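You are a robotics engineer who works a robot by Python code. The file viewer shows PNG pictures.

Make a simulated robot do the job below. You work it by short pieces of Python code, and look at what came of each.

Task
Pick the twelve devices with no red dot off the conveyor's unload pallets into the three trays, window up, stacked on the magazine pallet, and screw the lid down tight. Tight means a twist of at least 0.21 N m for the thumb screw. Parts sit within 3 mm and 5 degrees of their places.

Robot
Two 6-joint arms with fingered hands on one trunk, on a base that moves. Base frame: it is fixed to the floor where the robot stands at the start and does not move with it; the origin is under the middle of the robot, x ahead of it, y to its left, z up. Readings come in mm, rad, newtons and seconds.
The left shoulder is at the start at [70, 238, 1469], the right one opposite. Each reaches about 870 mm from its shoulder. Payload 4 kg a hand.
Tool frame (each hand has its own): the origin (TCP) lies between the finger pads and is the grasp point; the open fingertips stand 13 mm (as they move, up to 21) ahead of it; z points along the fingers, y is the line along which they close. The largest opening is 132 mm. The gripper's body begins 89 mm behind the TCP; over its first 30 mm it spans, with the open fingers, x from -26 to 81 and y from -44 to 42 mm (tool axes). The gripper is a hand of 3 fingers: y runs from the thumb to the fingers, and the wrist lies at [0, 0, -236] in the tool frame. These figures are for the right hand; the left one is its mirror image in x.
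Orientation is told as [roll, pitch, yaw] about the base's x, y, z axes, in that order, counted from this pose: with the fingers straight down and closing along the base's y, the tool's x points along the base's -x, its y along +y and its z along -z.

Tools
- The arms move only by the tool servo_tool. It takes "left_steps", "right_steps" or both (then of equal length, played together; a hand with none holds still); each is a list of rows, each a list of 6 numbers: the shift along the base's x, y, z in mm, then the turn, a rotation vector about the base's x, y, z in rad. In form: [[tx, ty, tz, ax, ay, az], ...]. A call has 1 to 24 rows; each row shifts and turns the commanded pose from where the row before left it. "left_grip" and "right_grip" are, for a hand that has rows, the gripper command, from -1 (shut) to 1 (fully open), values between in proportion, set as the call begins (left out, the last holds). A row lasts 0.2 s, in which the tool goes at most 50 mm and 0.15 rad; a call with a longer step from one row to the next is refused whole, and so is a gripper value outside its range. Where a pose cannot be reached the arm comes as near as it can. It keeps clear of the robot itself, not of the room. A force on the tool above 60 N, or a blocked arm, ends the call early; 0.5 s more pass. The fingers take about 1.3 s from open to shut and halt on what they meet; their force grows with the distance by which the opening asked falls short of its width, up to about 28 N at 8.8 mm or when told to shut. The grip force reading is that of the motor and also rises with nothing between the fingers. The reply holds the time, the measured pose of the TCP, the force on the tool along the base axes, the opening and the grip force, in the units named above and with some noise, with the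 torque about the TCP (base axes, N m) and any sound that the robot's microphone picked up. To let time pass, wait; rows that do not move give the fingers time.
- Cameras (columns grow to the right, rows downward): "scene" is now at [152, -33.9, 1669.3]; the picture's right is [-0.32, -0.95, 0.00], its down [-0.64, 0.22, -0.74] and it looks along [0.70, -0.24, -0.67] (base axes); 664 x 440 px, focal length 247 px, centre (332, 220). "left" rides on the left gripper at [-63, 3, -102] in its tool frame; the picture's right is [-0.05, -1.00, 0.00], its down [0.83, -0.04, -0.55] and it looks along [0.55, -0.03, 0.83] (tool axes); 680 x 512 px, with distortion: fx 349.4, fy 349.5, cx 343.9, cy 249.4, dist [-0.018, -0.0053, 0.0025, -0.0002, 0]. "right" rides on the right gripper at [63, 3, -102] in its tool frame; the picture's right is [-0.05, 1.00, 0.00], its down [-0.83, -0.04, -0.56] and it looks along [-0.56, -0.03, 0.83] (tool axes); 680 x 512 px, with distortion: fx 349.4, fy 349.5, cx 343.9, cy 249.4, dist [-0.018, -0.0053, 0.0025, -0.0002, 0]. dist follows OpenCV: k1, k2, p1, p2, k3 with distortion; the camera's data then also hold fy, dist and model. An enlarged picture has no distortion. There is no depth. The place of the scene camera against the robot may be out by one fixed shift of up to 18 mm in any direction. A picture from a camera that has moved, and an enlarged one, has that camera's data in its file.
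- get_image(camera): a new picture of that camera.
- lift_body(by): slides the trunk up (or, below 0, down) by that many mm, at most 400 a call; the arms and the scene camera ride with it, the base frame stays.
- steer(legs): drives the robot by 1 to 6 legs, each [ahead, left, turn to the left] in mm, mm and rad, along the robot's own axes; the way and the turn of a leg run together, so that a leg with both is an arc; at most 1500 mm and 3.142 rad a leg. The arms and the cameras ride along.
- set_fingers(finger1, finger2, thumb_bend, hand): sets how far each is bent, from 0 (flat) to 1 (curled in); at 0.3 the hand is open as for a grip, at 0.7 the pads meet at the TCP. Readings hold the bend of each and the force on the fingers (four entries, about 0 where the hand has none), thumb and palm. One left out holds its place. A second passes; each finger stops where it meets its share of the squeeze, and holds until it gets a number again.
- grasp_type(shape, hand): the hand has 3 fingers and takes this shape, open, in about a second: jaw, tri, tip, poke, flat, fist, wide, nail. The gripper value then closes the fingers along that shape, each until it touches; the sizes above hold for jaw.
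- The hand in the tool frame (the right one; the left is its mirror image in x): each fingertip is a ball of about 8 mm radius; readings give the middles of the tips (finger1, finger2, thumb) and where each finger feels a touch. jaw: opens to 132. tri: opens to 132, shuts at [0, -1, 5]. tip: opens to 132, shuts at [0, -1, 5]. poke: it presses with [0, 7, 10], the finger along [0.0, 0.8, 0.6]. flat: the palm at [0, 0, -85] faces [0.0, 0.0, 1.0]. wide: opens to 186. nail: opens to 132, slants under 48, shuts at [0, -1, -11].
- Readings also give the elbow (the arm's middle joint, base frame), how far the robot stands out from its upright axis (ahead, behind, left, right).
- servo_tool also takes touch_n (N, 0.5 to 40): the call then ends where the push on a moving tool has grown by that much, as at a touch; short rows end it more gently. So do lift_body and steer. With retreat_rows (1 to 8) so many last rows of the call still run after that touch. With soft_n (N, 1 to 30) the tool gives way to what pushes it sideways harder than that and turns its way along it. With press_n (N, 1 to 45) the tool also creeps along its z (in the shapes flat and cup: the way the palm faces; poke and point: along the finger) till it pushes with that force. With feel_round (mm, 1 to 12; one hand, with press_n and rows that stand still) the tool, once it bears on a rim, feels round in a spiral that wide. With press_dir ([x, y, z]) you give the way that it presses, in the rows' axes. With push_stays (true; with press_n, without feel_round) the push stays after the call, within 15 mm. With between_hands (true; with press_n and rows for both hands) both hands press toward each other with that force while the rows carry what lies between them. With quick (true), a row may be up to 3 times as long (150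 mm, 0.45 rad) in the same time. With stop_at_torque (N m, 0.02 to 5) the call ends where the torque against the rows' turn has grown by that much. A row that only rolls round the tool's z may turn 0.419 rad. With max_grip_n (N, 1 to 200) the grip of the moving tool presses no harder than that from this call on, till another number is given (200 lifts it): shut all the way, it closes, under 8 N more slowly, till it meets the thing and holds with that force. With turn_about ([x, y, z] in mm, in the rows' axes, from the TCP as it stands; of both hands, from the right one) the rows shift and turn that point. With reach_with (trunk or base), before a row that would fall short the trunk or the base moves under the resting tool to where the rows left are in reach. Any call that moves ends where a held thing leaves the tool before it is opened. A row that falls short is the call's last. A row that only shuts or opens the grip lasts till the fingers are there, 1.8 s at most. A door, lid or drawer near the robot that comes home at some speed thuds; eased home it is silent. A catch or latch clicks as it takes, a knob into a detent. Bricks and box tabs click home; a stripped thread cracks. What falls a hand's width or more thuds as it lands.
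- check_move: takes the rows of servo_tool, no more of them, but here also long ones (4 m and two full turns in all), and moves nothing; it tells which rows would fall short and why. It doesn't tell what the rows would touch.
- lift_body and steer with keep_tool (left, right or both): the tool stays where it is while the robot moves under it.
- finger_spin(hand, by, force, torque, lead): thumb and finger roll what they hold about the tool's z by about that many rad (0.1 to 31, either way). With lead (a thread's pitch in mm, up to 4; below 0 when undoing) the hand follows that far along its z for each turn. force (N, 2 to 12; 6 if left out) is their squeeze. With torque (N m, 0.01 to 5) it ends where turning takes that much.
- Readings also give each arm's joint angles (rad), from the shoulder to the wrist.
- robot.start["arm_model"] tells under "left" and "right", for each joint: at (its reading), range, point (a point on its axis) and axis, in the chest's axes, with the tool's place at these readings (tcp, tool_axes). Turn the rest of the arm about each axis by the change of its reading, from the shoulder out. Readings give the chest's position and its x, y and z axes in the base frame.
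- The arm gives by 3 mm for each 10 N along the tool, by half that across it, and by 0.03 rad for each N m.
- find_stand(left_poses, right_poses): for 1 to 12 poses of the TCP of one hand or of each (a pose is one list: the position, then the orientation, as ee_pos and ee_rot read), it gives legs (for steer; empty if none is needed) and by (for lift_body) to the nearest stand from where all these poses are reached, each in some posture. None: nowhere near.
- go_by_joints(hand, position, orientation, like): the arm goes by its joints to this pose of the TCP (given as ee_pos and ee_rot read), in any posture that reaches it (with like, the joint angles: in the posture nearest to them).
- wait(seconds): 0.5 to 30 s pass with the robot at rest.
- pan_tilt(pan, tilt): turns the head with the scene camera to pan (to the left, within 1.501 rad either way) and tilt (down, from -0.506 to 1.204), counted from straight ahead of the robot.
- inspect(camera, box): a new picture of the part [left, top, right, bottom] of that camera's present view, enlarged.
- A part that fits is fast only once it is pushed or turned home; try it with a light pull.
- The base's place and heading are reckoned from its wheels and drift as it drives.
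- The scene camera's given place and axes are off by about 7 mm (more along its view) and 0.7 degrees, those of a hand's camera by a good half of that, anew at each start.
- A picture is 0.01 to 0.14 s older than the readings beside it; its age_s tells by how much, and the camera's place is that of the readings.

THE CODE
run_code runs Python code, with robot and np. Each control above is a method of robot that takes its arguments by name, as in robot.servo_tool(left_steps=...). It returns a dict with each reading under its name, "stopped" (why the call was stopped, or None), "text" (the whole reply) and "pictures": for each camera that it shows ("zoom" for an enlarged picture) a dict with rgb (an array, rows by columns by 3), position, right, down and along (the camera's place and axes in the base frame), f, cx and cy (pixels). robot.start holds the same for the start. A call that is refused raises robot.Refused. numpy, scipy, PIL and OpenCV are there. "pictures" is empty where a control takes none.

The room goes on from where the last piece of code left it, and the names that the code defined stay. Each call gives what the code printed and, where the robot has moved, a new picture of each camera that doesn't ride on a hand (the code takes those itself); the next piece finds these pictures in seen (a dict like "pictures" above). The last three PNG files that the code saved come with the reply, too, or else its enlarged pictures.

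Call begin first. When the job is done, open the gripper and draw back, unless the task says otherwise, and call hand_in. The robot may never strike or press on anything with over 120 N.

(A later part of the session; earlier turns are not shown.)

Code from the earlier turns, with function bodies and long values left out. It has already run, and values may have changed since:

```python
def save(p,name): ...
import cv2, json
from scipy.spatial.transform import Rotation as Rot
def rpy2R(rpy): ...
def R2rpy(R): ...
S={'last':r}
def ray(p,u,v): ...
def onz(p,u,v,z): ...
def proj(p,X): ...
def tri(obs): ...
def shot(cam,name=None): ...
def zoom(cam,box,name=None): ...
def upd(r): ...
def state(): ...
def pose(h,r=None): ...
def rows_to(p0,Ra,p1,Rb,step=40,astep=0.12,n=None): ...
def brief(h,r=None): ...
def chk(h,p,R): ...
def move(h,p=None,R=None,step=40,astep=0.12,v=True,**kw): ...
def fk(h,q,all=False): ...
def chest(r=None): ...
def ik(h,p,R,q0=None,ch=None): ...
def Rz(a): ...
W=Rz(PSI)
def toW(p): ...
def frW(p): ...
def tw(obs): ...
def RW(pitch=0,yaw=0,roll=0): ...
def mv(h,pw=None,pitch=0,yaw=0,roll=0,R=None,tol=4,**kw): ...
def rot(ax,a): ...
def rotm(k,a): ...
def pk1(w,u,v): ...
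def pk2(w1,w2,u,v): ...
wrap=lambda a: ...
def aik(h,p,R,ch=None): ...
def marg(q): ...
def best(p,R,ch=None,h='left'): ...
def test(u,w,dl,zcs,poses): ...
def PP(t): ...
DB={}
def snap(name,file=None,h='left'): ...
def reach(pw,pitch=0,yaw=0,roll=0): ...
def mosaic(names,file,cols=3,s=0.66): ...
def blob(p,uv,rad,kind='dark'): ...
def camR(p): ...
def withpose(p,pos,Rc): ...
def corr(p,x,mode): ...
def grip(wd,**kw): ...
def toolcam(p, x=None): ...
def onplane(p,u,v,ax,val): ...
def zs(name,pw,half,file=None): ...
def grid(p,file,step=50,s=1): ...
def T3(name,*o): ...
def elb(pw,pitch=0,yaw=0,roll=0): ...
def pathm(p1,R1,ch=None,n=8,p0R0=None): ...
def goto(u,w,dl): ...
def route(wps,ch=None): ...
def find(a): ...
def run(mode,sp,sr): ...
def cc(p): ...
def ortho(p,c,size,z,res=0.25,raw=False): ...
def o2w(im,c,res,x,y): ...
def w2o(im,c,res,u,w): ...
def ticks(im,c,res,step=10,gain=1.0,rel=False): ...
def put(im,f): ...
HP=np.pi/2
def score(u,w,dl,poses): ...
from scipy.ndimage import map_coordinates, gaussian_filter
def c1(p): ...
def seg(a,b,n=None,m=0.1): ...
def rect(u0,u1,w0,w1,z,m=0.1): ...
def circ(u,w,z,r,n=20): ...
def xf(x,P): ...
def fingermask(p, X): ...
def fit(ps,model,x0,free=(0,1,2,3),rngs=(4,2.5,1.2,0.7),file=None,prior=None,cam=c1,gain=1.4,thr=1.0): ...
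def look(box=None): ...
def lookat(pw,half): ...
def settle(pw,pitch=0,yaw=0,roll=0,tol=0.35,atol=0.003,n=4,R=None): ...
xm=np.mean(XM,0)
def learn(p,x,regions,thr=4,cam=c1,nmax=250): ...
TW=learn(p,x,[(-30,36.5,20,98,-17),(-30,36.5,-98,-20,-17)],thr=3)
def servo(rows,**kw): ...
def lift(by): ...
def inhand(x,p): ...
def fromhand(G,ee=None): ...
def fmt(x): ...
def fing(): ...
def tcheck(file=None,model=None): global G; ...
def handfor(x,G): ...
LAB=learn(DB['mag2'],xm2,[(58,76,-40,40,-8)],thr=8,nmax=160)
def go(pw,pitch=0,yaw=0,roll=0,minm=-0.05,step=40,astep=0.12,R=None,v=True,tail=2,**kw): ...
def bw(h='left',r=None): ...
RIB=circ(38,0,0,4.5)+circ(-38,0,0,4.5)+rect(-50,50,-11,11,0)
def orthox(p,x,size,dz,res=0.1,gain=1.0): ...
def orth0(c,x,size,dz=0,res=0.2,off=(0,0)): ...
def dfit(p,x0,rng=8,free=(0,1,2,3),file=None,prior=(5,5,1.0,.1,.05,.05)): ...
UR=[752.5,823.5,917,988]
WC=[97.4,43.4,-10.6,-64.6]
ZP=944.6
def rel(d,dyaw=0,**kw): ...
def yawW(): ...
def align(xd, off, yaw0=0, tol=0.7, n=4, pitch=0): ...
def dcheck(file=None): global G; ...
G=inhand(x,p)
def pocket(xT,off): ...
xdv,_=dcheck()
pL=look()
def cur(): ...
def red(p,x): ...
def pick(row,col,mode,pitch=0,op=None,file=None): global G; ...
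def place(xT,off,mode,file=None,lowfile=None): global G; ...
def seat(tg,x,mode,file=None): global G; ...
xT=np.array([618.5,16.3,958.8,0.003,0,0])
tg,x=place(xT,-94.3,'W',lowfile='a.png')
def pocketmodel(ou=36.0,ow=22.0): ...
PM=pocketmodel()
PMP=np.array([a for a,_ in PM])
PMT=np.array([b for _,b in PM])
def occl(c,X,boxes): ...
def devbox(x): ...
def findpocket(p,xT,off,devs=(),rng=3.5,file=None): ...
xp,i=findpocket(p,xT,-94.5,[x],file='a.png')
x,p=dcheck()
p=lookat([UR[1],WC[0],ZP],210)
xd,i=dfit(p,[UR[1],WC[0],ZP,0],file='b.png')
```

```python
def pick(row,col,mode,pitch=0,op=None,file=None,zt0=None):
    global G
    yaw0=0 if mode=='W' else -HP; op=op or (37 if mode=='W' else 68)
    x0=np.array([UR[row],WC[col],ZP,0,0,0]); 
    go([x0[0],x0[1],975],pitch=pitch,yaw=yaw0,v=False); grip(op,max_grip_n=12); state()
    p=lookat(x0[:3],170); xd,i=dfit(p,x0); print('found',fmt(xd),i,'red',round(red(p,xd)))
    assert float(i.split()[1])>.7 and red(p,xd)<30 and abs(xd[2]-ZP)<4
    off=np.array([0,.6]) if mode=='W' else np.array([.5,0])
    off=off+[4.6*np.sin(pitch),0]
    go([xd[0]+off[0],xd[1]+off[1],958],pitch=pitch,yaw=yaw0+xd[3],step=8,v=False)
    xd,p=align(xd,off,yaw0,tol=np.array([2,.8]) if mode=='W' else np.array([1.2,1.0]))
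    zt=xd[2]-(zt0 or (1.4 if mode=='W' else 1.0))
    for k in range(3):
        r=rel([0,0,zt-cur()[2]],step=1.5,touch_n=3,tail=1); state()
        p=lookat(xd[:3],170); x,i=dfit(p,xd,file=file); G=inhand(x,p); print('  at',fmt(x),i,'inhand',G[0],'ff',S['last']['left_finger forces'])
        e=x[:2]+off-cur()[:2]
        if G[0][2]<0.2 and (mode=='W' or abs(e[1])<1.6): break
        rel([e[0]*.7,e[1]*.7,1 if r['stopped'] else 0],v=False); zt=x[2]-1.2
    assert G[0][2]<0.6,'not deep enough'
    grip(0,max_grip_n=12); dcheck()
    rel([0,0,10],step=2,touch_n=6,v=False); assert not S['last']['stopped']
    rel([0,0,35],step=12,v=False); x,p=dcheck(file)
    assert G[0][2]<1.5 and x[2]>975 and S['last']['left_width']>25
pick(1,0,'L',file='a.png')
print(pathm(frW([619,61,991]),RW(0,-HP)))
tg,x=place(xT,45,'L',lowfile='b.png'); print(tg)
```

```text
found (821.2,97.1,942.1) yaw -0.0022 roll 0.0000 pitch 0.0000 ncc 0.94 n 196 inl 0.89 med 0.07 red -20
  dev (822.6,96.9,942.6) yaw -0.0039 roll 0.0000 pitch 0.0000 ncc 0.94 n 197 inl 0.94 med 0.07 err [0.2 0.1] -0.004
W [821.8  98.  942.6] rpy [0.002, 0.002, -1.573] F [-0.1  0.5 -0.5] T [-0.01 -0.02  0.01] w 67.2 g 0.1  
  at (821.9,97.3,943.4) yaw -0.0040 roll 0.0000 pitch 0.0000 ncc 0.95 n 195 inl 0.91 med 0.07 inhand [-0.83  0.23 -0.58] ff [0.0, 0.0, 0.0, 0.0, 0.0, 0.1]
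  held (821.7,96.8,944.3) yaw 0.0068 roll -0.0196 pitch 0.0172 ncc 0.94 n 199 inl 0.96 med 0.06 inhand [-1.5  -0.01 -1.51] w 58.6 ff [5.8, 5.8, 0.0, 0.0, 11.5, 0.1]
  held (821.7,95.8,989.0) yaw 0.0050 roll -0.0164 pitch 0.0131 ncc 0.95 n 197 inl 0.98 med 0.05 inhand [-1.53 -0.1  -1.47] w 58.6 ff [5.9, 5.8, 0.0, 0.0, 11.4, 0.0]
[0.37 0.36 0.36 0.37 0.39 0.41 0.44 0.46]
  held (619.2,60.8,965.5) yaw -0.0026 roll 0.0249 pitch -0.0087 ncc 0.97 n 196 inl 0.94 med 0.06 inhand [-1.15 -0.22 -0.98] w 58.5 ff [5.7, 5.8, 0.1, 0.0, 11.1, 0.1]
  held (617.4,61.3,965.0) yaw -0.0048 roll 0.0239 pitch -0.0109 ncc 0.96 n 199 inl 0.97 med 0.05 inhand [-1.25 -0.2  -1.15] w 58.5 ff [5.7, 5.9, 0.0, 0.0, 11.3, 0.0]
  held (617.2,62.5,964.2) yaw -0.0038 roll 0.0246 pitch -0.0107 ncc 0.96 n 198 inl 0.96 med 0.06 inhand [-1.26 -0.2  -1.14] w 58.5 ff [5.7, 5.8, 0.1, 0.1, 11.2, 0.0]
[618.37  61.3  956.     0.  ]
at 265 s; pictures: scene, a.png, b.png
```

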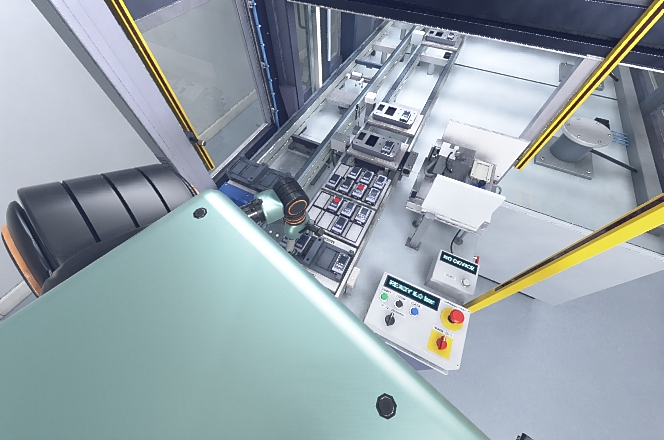

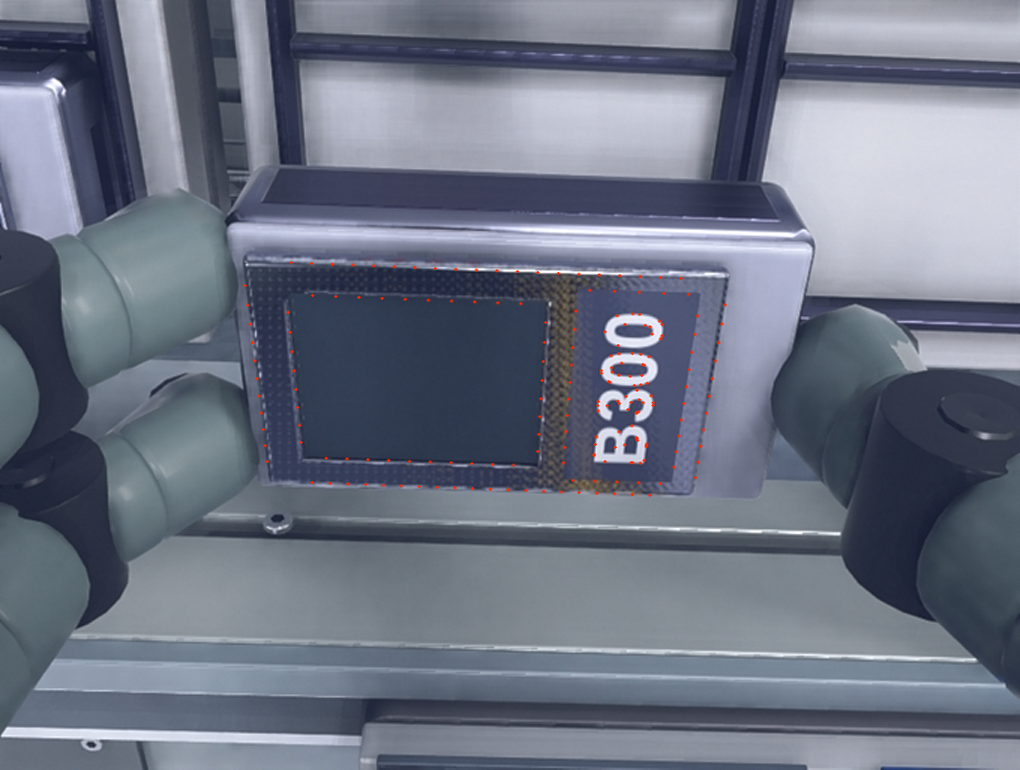

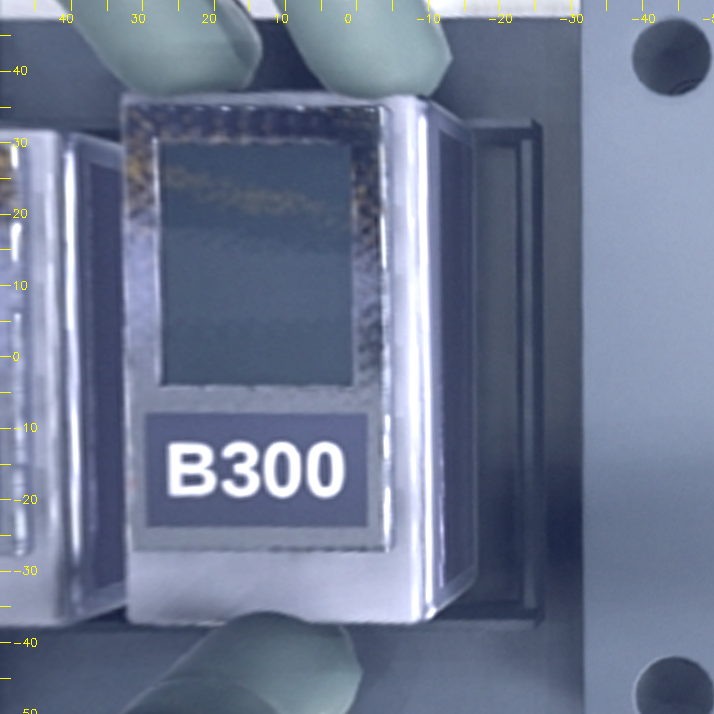

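```python
def ribfit(p,xT,rng=4):
    c=c1(p); best_=None
    x,i=fit(p,RIB,xT,free=(0,1,3),rngs=(rng,2,1,.6),prior=(5,5,1,.004,1,1)); return x,i
def hover(xT,off,mode,tol=.8,n=4,lowfile=None):
    for k in range(n):
        x,p=dcheck()
        if mode=='L':
            xr,i=ribfit(look(),xT); print('  rib',fmt(xr),i)
            if float(i.split()[3])<.6: xr=xT
        else: xr=xT
        tg=pocket(xr,off); tg[2]=xT[2]-2.8; e=tg[:2]-x[:2]; print('  err',e.round(1))
        if np.abs(e).max()<tol or k==n-1: break
        rel([e[0]*.6,e[1]*.6,0],v=False)
    if lowfile: put(orthox(c1(look()),np.r_[x[:2],xT[2]-17.8,tg[3],0,0],(100,100),0,res=.14,gain=1.4),lowfile)
    return tg,x
def place(xT,off,mode,lowfile=None,pitch=0):
    tg=pocket(xT,off); tg[2]=xT[2]-2.8
    Re=RW(pitch,yawW()+tg[3]-fromhand(G)[3]); pw=toW(frW(tg[:3])-Re@G[0])
    if mode=='L': pw=pw+[-1.5,-1,0]
    go(pw+[0,0,35],R=Re,step=30,v=False); go(pw+[0,0,9],R=Re,step=8,v=False)
    return hover(xT,off,mode,lowfile=lowfile)
go(cur(),yaw=-HP,v=False)
tg,x=hover(xT,44.5,'L',lowfile='a.png')
```

```text
held (619.2,60.4,964.4) yaw 0.0068 roll 0.0107 pitch 0.0138 ncc 0.96 n 198 inl 0.95 med 0.05 inhand [-1.15 -0.21 -0.98] w 58.5 ff [5.7, 5.8, 0.0, 0.1, 11.2, 0.0]
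  rib (617.7,14.5,958.8) yaw 0.0042 roll 0.0000 pitch 0.0000 n 135 inl 0.74 med 0.13
  err [-1.7 -1.4]
  held (617.3,61.1,964.7) yaw 0.0057 roll 0.0120 pitch 0.0143 ncc 0.96 n 194 inl 0.97 med 0.05 inhand [-1.2  -0.2  -1.04] w 58.5 ff [5.8, 5.8, 0.0, 0.0, 11.3, 0.0]
  rib (616.8,16.3,958.8) yaw 0.0036 roll 0.0000 pitch 0.0000 n 134 inl 0.78 med 0.16
  err [-0.7 -0.3]
at 267 s; pictures: scene, a.png
```

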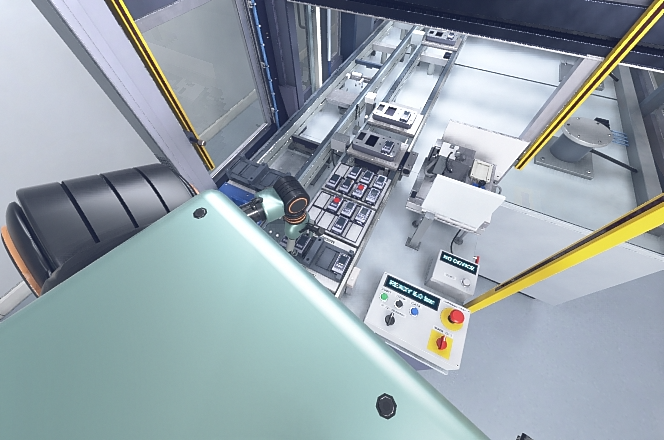

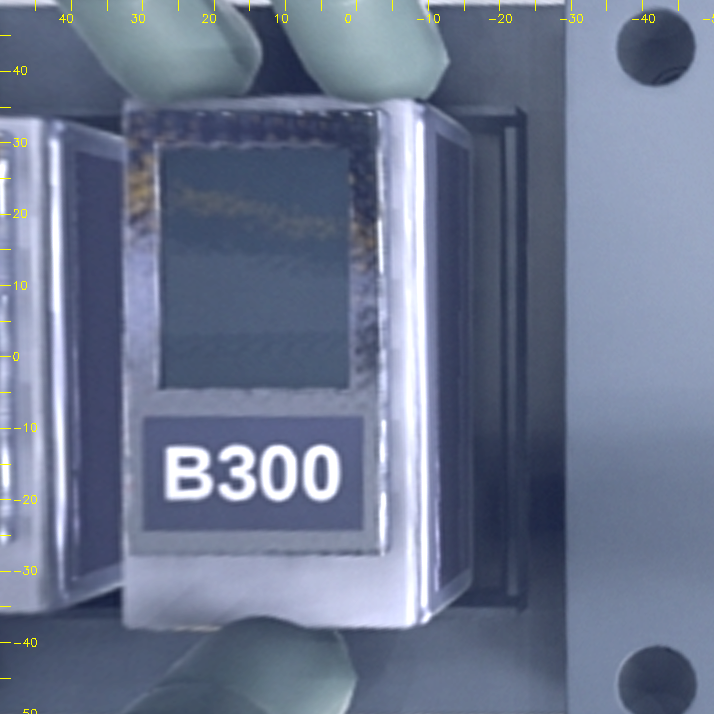

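```python
def seat(xT,off,tg,x,mode,file=None):
    global G
    for k in range(5):
        r=rel([0,0,tg[2]-x[2]-2.5],step=1.2,touch_n=3,tail=1); x,p=dcheck()
        if x[2]-tg[2]<2.2: break
        print('  early touch')
        if mode=='L': tg,x=hover(xT,off,mode,n=2)
        else: e=tg[:2]-x[:2]; rel([e[0]*.7,e[1]*.7,0.3],v=False); x,p=dcheck()
    assert x[2]-tg[2]<2.2,'not seated'
    grip(42 if mode=='W' else 70); rel([0,0,25],step=6,v=False); state()
    p=lookat(tg[:3],230); x,i=dfit(p,tg,free=range(6),file=file,prior=(5,5,3,.1,.1,.1)); print('SEATED',fmt(x),i,'dev from target',(x[:3]-tg[:3]).round(1))
    return x
d3=seat(xT,44.5,tg,x,'L',file='a.png')
go([640,55,1000],yaw=-HP,v=False); go([UR[1],WC[3],1000],yaw=-HP,v=False)
pick(1,3,'L',file='b.png')
print(chk('left',frW([619,-28,991]),RW(0,-HP)))
tg,x=place(xT,-44.5,'L',lowfile='c.png'); print(tg)
```

```text
W [617.3  61.6 955.9] rpy [-0.004, 0.004, -1.572] F [-0.4  0.1 -1. ] T [-0.03 -0.02  0.  ] w 58.4 g 12.0 TOUCH in row 10  
  held (617.0,60.5,956.8) yaw 0.0061 roll 0.0100 pitch 0.0050 ncc 0.96 n 194 inl 0.97 med 0.05 inhand [-1.14 -0.25 -1.03] w 58.4 ff [5.7, 5.9, 0.0, 0.0, 11.3, 0.0]
SEATED (617.0,60.6,956.9) yaw 0.0024 roll 0.0360 pitch -0.0143 ncc 0.95 n 186 inl 0.92 med 0.08 dev from target [ 0.3 -0.2  0.9]
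found (822.5,-65.6,944.7) yaw -0.0034 roll 0.0000 pitch 0.0000 ncc 0.94 n 196 inl 0.91 med 0.07 red -22
  dev (823.4,-64.6,942.5) yaw -0.0019 roll 0.0000 pitch 0.0000 ncc 0.92 n 195 inl 0.95 med 0.07 err [-0.9  0.7] -0.003
W [822.2 -66.5 942.5] rpy [0.002, -0.003, -1.57] F [ 0.7 -0.7  1. ] T [-0.04  0.01  0.03] w 68.1 g 0.0  
  at (821.3,-65.6,943.4) yaw -0.0028 roll 0.0000 pitch 0.0000 ncc 0.94 n 195 inl 0.96 med 0.05 inhand [ 0.95 -0.89 -0.88] ff [0.1, 0.0, 0.0, 0.1, 0.0, 0.0]
  held (822.1,-65.9,943.9) yaw 0.0061 roll -0.0168 pitch 0.0124 ncc 0.93 n 197 inl 0.95 med 0.05 inhand [ 0.69 -0.12 -1.41] w 58.7 ff [6.2, 5.9, 0.0, 0.0, 11.9, 0.0]
  held (823.4,-64.8,989.3) yaw 0.0053 roll -0.0117 pitch 0.0096 ncc 0.94 n 184 inl 0.94 med 0.05 inhand [ 0.73 -0.23 -1.28] w 58.7 ff [6.0, 5.9, 0.1, 0.1, 11.5, 0.1]
every row is in reach
left fingertips at the last pose, as now bent (base frame): [[624.0, -209.0, 986.0], [630.0, -186.0, 986.0], [554.0, -178.0, 987.0]]
  held (616.4,-29.3,965.3) yaw 0.0032 roll 0.0121 pitch -0.0031 ncc 0.96 n 199 inl 0.93 med 0.05 inhand [ 0.59 -0.25 -1.53] w 58.7 ff [5.8, 5.7, 0.0, 0.0, 11.2, 0.0]
  rib (617.1,14.9,958.8) yaw 0.0041 roll 0.0000 pitch 0.0000 n 131 inl 0.99 med 0.08
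  err [ 0.9 -0.3]
  held (617.7,-29.4,966.6) yaw 0.0033 roll 0.0118 pitch -0.0054 ncc 0.96 n 199 inl 0.93 med 0.06 inhand [ 0.59 -0.25 -1.54] w 58.7 ff [5.9, 5.8, 0.0, 0.0, 11.2, 0.0]
  rib (617.2,16.4,958.8) yaw 0.0042 roll 0.0000 pitch 0.0000 n 131 inl 0.89 med 0.09
  err [-0.3  1.3]
  held (618.7,-28.6,966.3) yaw 0.0034 roll 0.0127 pitch -0.0044 ncc 0.96 n 199 inl 0.93 med 0.06 inhand [ 0.59 -0.25 -1.51] w 58.7 ff [5.9, 5.7, 0.0, 0.0, 11.2, 0.1]
  rib (617.5,15.7,958.8) yaw 0.0052 roll 0.0000 pitch 0.0000 n 132 inl 0.96 med 0.11
  err [-1.  -0.2]
  held (617.5,-29.1,966.2) yaw 0.0034 roll 0.0126 pitch -0.0033 ncc 0.96 n 200 inl 0.94 med 0.06 inhand [ 0.62 -0.26 -1.48] w 58.7 ff [5.9, 5.9, 0.1, 0.0, 11.3, 0.1]
  rib (617.6,14.7,958.8) yaw 0.0046 roll 0.0000 pitch 0.0000 n 131 inl 0.98 med 0.08
  err [ 0.3 -0.7]
[617.81 -29.76 956.     0.  ]
at 296 s; pictures: scene, a.png, b.png, c.png
```

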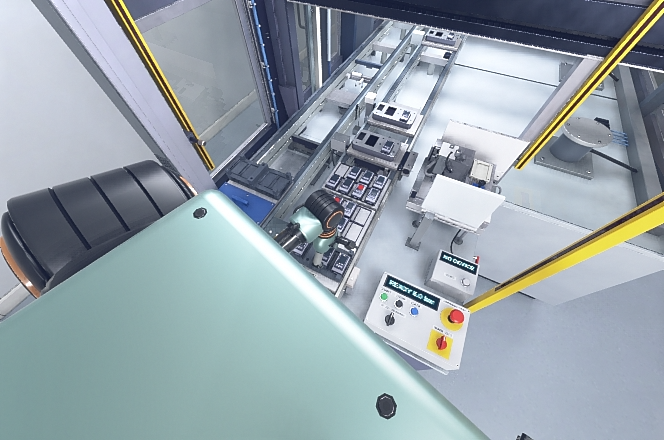

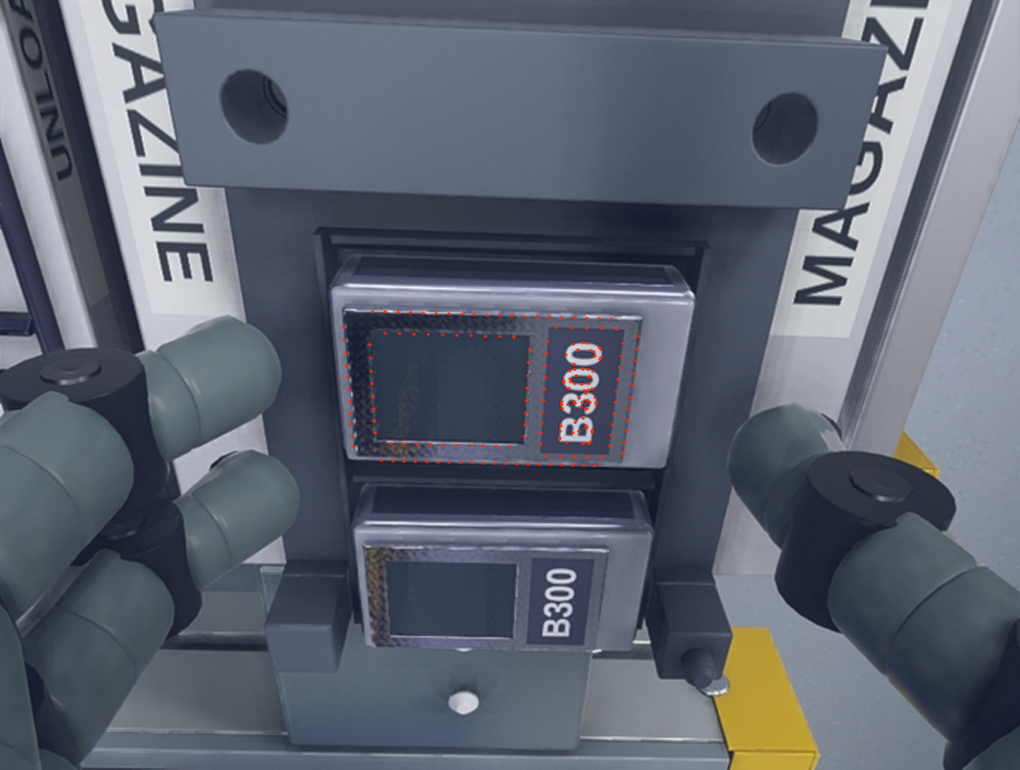

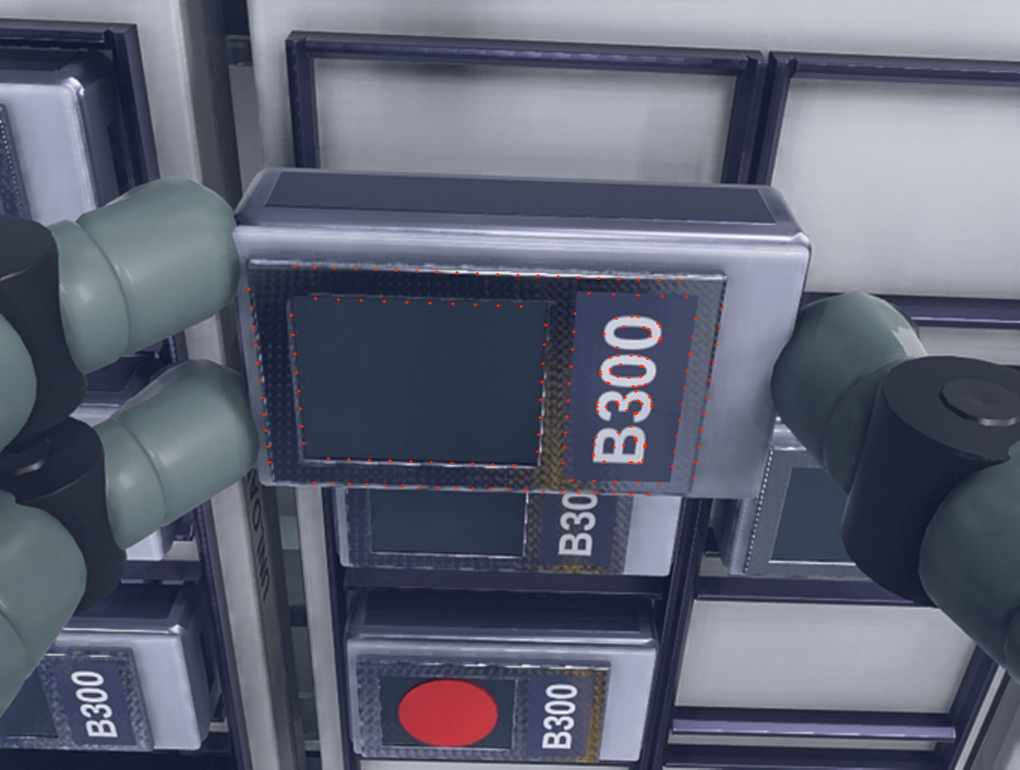

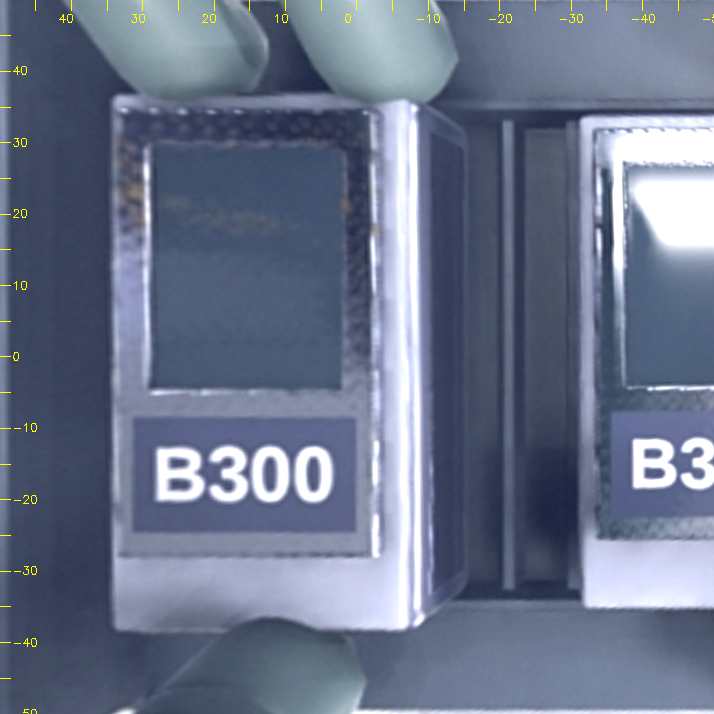

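```python
d4=seat(xT,-44.5,tg,x,'L')
go([650,10,1030],yaw=-.8,v=False); grip(132); go([640,16,1030],pitch=-.3,v=False); state()
def survey(xT,file=None):
    p=look(); xr,i=fit(p,RIB,xT,rngs=(3,1.5,.6)); print('rib',fmt(xr),i)
    for off in(95.2,44.5,-44.5,-95.2):
        t=pocket(xr,off); q=lookat(t[:3],110); x,i=dfit(q,t,free=range(6),prior=(5,5,3,.1,.1,.1)); print(off,'rel',(x[:3]-t[:3]).round(1),fmt(x),i)
    if file: save(look([110,60,580,410]),file)
survey(xT,'a.png')
sc=shot('scene'); uv=proj(sc,frW([618,16,950]))[0]; zoom('scene',[uv[0]-48,uv[1]-32,uv[0]+48,uv[1]+32],'b.png')
```

```text
W [616.9 -28.8 956.6] rpy [-0.004, 0.0, -1.571] F [-0.8 -0.8 -0.6] T [-0.    0.04 -0.01] w 58.7 g 11.9 TOUCH in row 10  
  held (616.8,-28.0,957.9) yaw 0.0072 roll 0.0041 pitch 0.0032 ncc 0.95 n 194 inl 0.93 med 0.06 inhand [ 0.79 -0.23 -1.19] w 58.7 ff [6.3, 5.7, 0.0, 0.0, 11.8, 0.0]
SEATED (617.4,-28.6,956.7) yaw 0.0103 roll -0.0095 pitch 0.0234 ncc 0.95 n 192 inl 0.95 med 0.08 dev from target [-0.5  1.1  0.7]
rib (616.9,15.1,957.9) yaw 0.0056 roll 0.0000 pitch 0.0000 n 136 inl 0.86 med 0.13
95.2 rel [ 0.5 -0.3  1.2] (616.9,110.0,955.9) yaw 0.0027 roll 0.0256 pitch 0.0185 ncc 0.83 n 114 inl 0.99 med 0.05
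44.5 rel [0.4 0.1 1.2] (617.0,59.7,955.9) yaw 0.0016 roll 0.0102 pitch 0.0069 ncc 0.95 n 200 inl 0.94 med 0.05
-44.5 rel [-0.   1.5  2.3] (617.1,-27.9,956.9) yaw 0.0038 roll -0.0107 pitch -0.0193 ncc 0.96 n 202 inl 0.90 med 0.05
-95.2 rel [-0.3 -0.3  0.8] (617.1,-80.4,955.5) yaw 0.0068 roll 0.0106 pitch 0.0072 ncc 0.86 n 175 inl 0.97 med 0.06
at 308 s; pictures: scene, a.png, b.png
```

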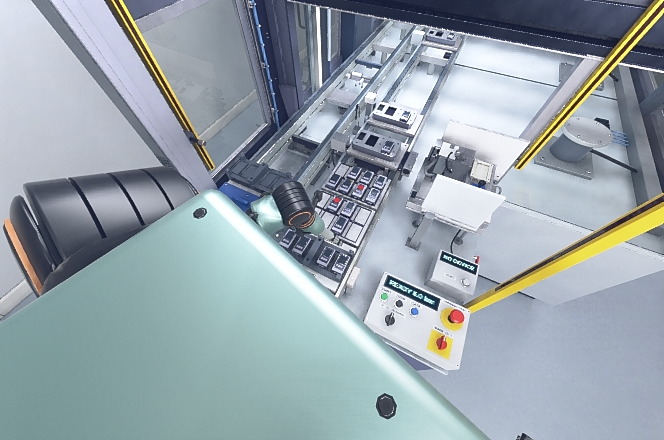

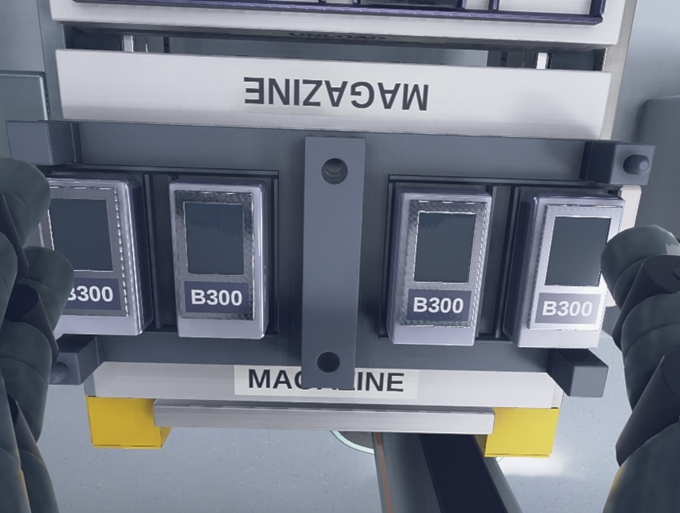

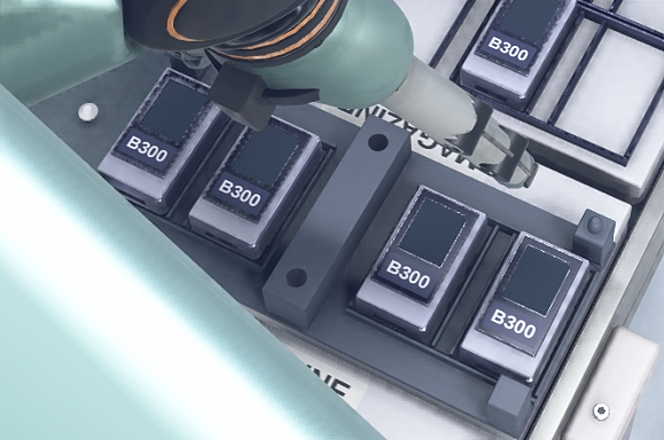

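```python
def picktray(z0,file=None):
    global G
    grip(42,max_grip_n=22); go([796.5,358.3,z0+40],v=False); state()
    p=look(); xt,i=fit(p,RIB,[796.5,358.3,z0,0.003],rngs=(3,1.5,.6)); print('tray',fmt(xt),i); assert float(i.split()[3])>.6 and abs(xt[2]-z0)<4
    go([xt[0],xt[1],z0+11],yaw=xt[3],step=10,v=False); state()
    p=look(); xt,i=fit(p,RIB,xt,rngs=(2.5,1.2,.6)); print('tray',fmt(xt),i); e=xt[:3]-cur()
    rel([e[0]*.7,e[1]*.7,e[2]-2.7],step=2,touch_n=4); state()
    p=look(); x,i=fit(p,RIB+TW,xt,rngs=(2,1,.6)); G=inhand(x,p); print('tray',fmt(x),i,G[0])
    if abs(G[0][1])>1.2 or abs(G[0][0])>2.5:
        e=x[:3]-cur(); rel([e[0]*.7,e[1]*.7,0]); state(); p=look(); x,i=fit(p,RIB+TW,x,rngs=(2,1,.6)); G=inhand(x,p); print('tray',fmt(x),i,G[0])
    assert G[0][2]<-1
    grip(0,max_grip_n=22); tcheck(model=RIB+TW)
    rel([0,0,14],step=2,touch_n=12); assert not S['last']['stopped']; x,p=tcheck(model=RIB+TW,file=file); print(S['last']['left_mean force'])
    return x
go([640,16,1045],v=False); go([720,60,1050],v=False); go([790,200,1050],v=False); go([796,358,1040],v=False)
x=picktray(975.8,'a.png')
```

```text
tray (796.7,358.7,974.5) yaw 0.0038 roll 0.0000 pitch 0.0000 n 133 inl 0.97 med 0.09
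tray (796.6,358.4,974.2) yaw 0.0023 roll 0.0000 pitch 0.0000 n 127 inl 0.90 med 0.08
W [796.8 356.1 971. ] rpy [0.001, 0.0, 0.006] F [-0.9 -0.5  0. ] T [0.02 0.01 0.01] w 41.9 g 0.1  
tray (796.3,357.9,975.5) yaw 0.0047 roll 0.0000 pitch 0.0000 n 346 inl 0.99 med 0.07 [-0.37  1.15 -3.48]
  held (796.4,357.1,975.5) yaw 0.0060 roll -0.0017 pitch 0.0017 n 315 inl 0.95 med 0.06 inhand [-0.21  0.04 -3.87] [-0.0037, -0.0003, 0.0]
W [796.5 357.3 985.9] rpy [0.001, 0.002, 0.006] F [-0.7 -0.6 -1.4] T [0.03 0.04 0.  ] w 20.0 g 22.4  
  held (796.6,357.6,989.7) yaw 0.0072 roll -0.0130 pitch 0.0001 n 313 inl 0.93 med 0.07 inhand [-0.25  0.13 -3.83] [-0.0141, -0.0019, 0.0012]
[0.0, -0.03, -1.49]
at 327 s; pictures: scene, a.png
```

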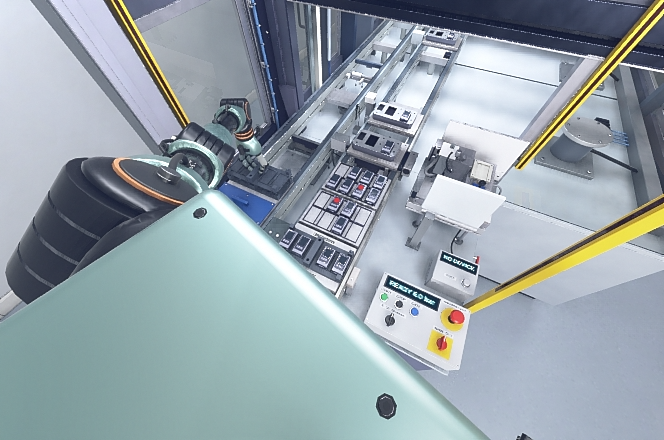

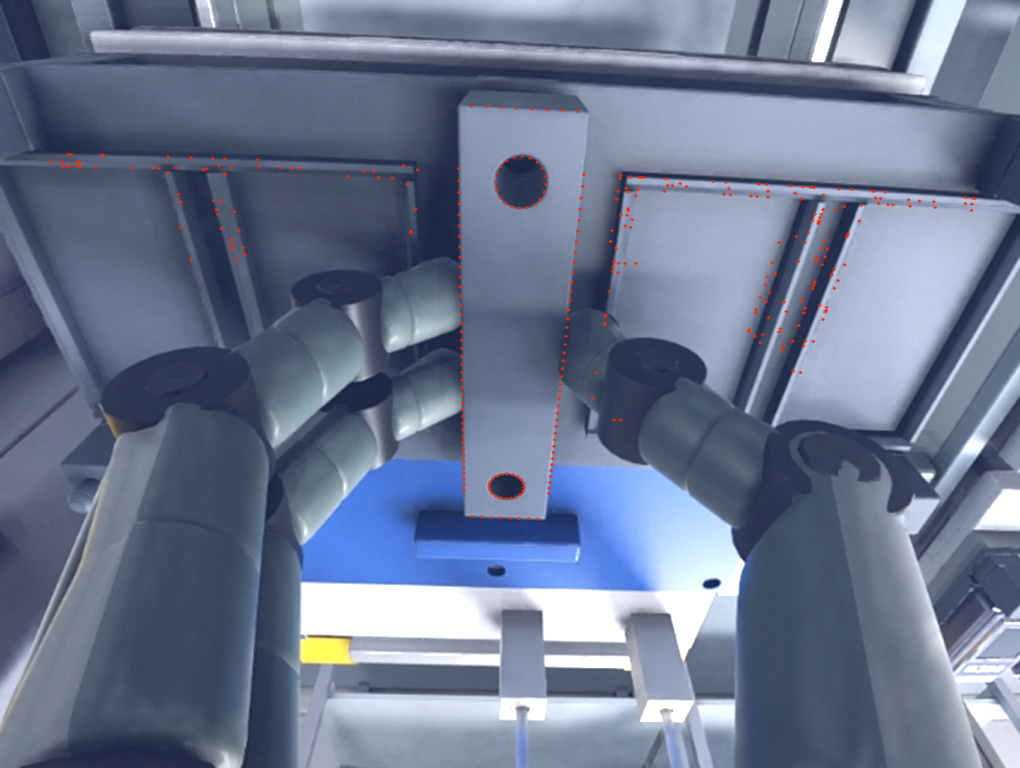

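```python
def trayhover(ztop,file=None,n=3):
    for k in range(n):
        x,p=tcheck(model=RIB+TW); xb,i=fit(p,LAB,np.r_[xm[:3],.0025,0,0],free=(0,1),rngs=(2,1.2,.6),gain=1); print('  mag',fmt(xb),i)
        b=toW(xf(x,np.array([[0,0,-26.]]))[0]); e=xb[:2]+[-.3,0]-b[:2]; ey=.003-x[3]; print('  err',e.round(1),round(ey,4))
        if (np.abs(e).max()<.8 and abs(ey)<.008) or k==n-1: break
        rel([e[0]*.6,e[1]*.6,0],ey*.7 if abs(ey)>.005 else 0,v=False)
    if file: fit(p,LAB,xb,free=(0,1),rngs=(.6,),gain=1,file=file)
    return x
go([796,358,1040],step=12,v=False); go([790,200,1045],step=25,v=False); go([720,60,1040],step=25,v=False); go([619,16,1025],step=25,v=False); tcheck(model=RIB+TW)
pw,Re=handfor([618.5,16.3,984.8+15,.003],G); go(pw,R=Re,step=10)
x=trayhover(984.8,'a.png')
```

```text
held (620.5,15.6,1026.9) yaw 0.0008 roll -0.0182 pitch -0.0012 n 311 inl 0.93 med 0.07 inhand [-0.31  0.14 -3.62] [-0.0202, -0.0032, 0.0038]
W [619.6  15.6 995.1] rpy [0.022, 0.008, -0.003] F [ 0.7 -0.8 -1.5] T [-0.01 -0.01  0.  ] w 19.9 g 21.8  
  held (619.8,15.9,999.0) yaw 0.0009 roll 0.0014 pitch 0.0018 n 313 inl 0.92 med 0.08 inhand [-0.32  0.16 -3.65] [-0.0206, -0.0042, 0.0039]
  mag (618.6,15.7,932.9) yaw 0.0025 roll 0.0000 pitch 0.0000 n 76 inl 1.00 med 0.07
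  err [-1.5 -0.2] 0.0021
  held (620.1,16.4,999.4) yaw 0.0009 roll 0.0016 pitch 0.0038 n 310 inl 0.92 med 0.07 inhand [-0.32  0.14 -3.64] [-0.0204, -0.0042, 0.0039]
  mag (619.2,16.0,932.9) yaw 0.0025 roll 0.0000 pitch 0.0000 n 67 inl 1.00 med 0.04
  err [-1.1 -0.5] 0.0021
  held (617.9,17.0,1000.9) yaw 0.0010 roll 0.0013 pitch 0.0035 n 310 inl 0.92 med 0.07 inhand [-0.3   0.15 -3.61] [-0.0207, -0.0044, 0.004]
  mag (617.8,15.9,932.9) yaw 0.0025 roll 0.0000 pitch 0.0000 n 57 inl 1.00 med 0.05
  err [-0.2 -1.2] 0.002
at 340 s; pictures: scene, a.png
```

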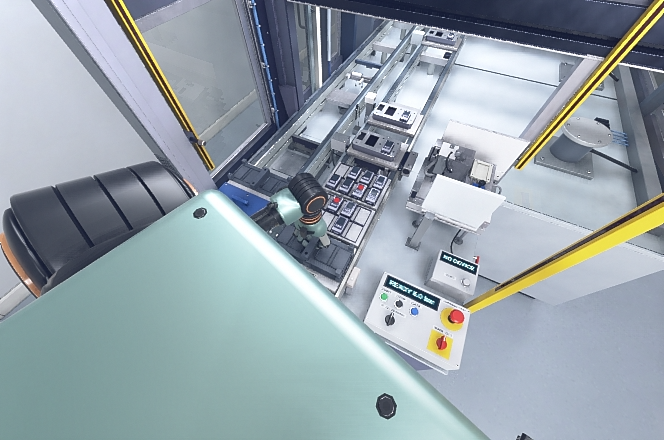

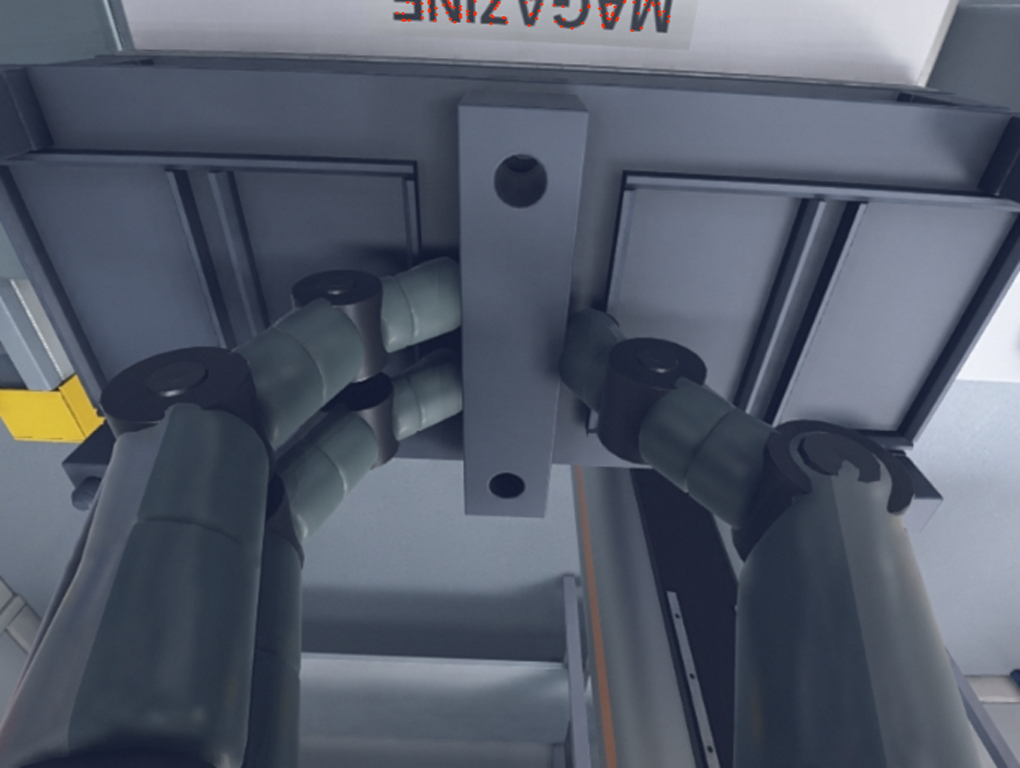

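```python
def traydown(ztop,x,d=(0,0),file=None):
    r=rel([d[0],d[1],ztop-x[2]-3],step=1.5,touch_n=4,tail=1); x,p=tcheck(model=RIB+TW)
    assert x[2]-ztop<2.5 and abs(x[4])<.015,'tray not home'
    rel([0,0,-1.5],step=1,tail=3); x,p=tcheck(model=RIB+TW); print(toW(S['last']['left_mean force']))
    grip(42); go([619,16,ztop+40],step=10,v=False); state()
    p=look(); xr,i=fit(p,RIB+TW,[618.5,16.3,ztop,.003],free=range(6),rngs=(2.5,1.2,.6),file=file); print('placed',fmt(xr),i)
    xb,i=fit(p,LAB,np.r_[xm[:3],.0025,0,0],free=(0,1),rngs=(2,1.2,.6)); print('  mag',fmt(xb),i)
    return xr
xr=traydown(984.8,x,(0.2,-.8),'a.png')
sc=shot('scene'); uv=proj(sc,frW([618,16,965]))[0]; zoom('scene',[uv[0]-48,uv[1]-32,uv[0]+48,uv[1]+32],'b.png')
```

```text
W [618.   15.  981.7] rpy [0.022, 0.006, -0.003] F [-0.8 -0.6 -0.3] T [ 0.07 -0.01  0.  ] w 19.7 g 21.9 TOUCH in row 13  
  held (618.4,15.1,985.4) yaw 0.0038 roll -0.0026 pitch -0.0011 n 303 inl 0.92 med 0.07 inhand [-0.28  0.21 -3.52] [-0.0246, -0.007, 0.0068]
W [617.6  15.1 981.7] rpy [0.022, 0.006, -0.003] F [1.3 0.2 1.9] T [ 0.03 -0.07  0.01] w 19.2 g 21.7  
  held (618.0,15.2,985.4) yaw 0.0036 roll -0.0021 pitch -0.0001 n 315 inl 0.93 med 0.08 inhand [-0.36  0.16 -3.68] [-0.0242, -0.006, 0.0066]
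[1.28 0.01 2.03]
placed (618.4,15.1,985.4) yaw 0.0041 roll -0.0040 pitch -0.0032 n 311 inl 0.83 med 0.10
  mag (619.1,15.9,932.9) yaw 0.0025 roll 0.0000 pitch 0.0000 n 92 inl 0.93 med 0.10
at 349 s; pictures: scene, a.png, b.png
```

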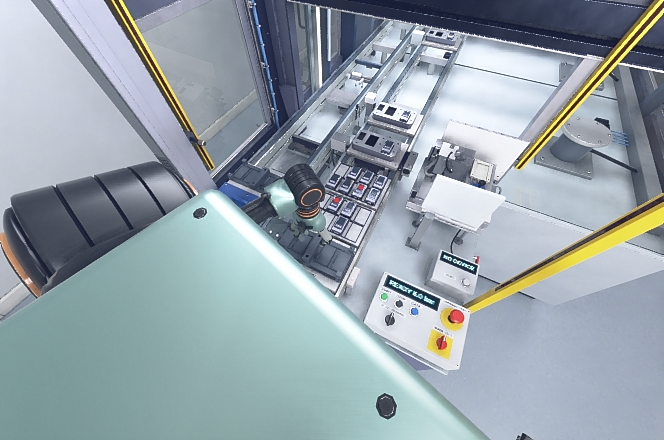

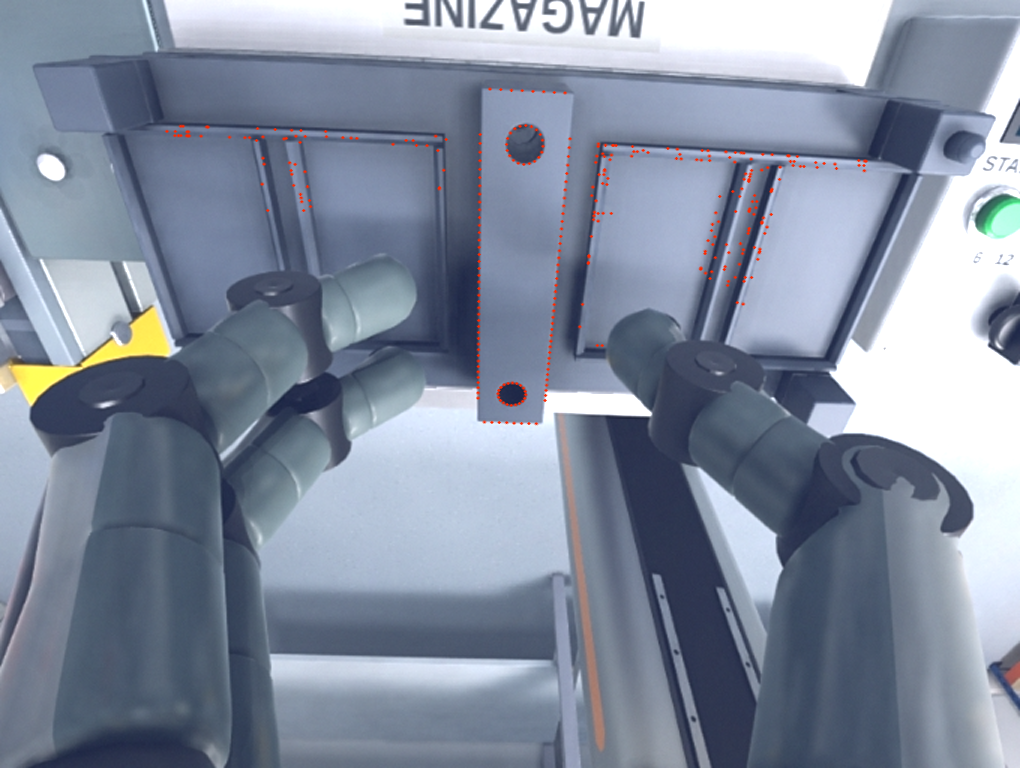

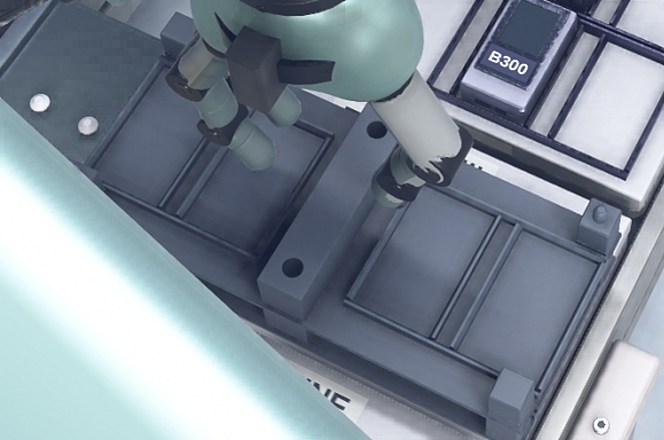

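```python
def place(xT,off,mode,lowfile=None,pitch=0):
    tg=pocket(xT,off); tg[2]=xT[2]-2.8
    Re=RW(pitch,yawW()+tg[3]-fromhand(G)[3]); pw=toW(frW(tg[:3])-Re@G[0])
    if mode=='L': pw=pw+[-1.2,-1,0]
    c=cur()
    if c[2]<pw[2]+37: go([c[0],c[1],pw[2]+39],R=Re,step=25,v=False,tail=0)
    go(pw+[0,0,39],R=Re,step=30,v=False,minm=-.02); go(pw+[0,0,9],R=Re,step=8,v=False)
    return hover(xT,off,mode,lowfile=lowfile)
def leave(xT,pw,yaw):
    c=cur(); go([c[0],c[1],xT[2]+35],R=S['cmd'][1],v=False,tail=0); go([pw[0],pw[1],xT[2]+35],yaw=yaw,v=False)
xT=np.array([618.2,15.7,985.1,0.0038,0,0])
leave(xT,[UR[0],WC[2]],0)
pick(0,2,'W',op=40)
tg,x=place(xT,95,'W',lowfile='a.png'); print(tg)
```

```text
found (750.2,-11.8,943.9) yaw -0.0067 roll 0.0000 pitch 0.0000 ncc 0.96 n 192 inl 0.94 med 0.07 red -17
  dev (750.4,-12.4,943.6) yaw -0.0066 roll 0.0000 pitch 0.0000 ncc 0.95 n 199 inl 0.93 med 0.07 err [-0.6  0.1] -0.005
W [751.8 -12.  941.7] rpy [-0.005, -0.001, -0.002] F [-1.6  0.6  2.7] T [-0.07  0.   -0.03] w 40.5 g 0.0  
  at (752.1,-12.1,943.5) yaw -0.0029 roll 0.0000 pitch 0.0000 ncc 0.94 n 190 inl 0.88 med 0.06 inhand [-0.13 -0.14 -1.91] ff [0.2, 0.0, 0.0, 0.0, 2.5, 0.0]
  held (750.7,-11.3,943.5) yaw -0.0037 roll -0.0042 pitch -0.0225 ncc 0.93 n 188 inl 0.94 med 0.05 inhand [-0.02 -0.22 -3.22] w 32.9 ff [5.3, 4.7, 0.0, 0.0, 9.9, 0.1]
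  held (752.4,-11.7,989.7) yaw -0.0043 roll -0.0058 pitch -0.0096 ncc 0.94 n 202 inl 0.94 med 0.05 inhand [-0.36 -0.09 -3.42] w 32.8 ff [5.4, 4.7, 0.0, 0.1, 10.0, 0.0]
  held (616.8,109.7,990.7) yaw -0.0010 roll 0.0134 pitch -0.0219 ncc 0.95 n 201 inl 0.94 med 0.05 inhand [ 0.01 -0.67 -2.81] w 32.9 ff [5.4, 4.5, 0.1, 0.0, 9.8, 0.0]
  err [1.1 1. ]
  held (616.7,109.5,990.8) yaw 0.0004 roll 0.0126 pitch -0.0265 ncc 0.97 n 204 inl 0.93 med 0.05 inhand [-0.15 -0.65 -3.08] w 32.9 ff [5.3, 4.5, 0.0, 0.0, 9.9, 0.1]
  err [1.1 1.2]
  held (617.8,111.4,991.2) yaw 0.0003 roll 0.0136 pitch -0.0237 ncc 0.96 n 204 inl 0.93 med 0.05 inhand [-0.15 -0.65 -3.07] w 32.9 ff [5.2, 4.5, 0.0, 0.0, 9.8, 0.1]
  err [ 0.1 -0.7]
[617.84 110.7  982.3    0.  ]
at 371 s; pictures: scene, a.png
```

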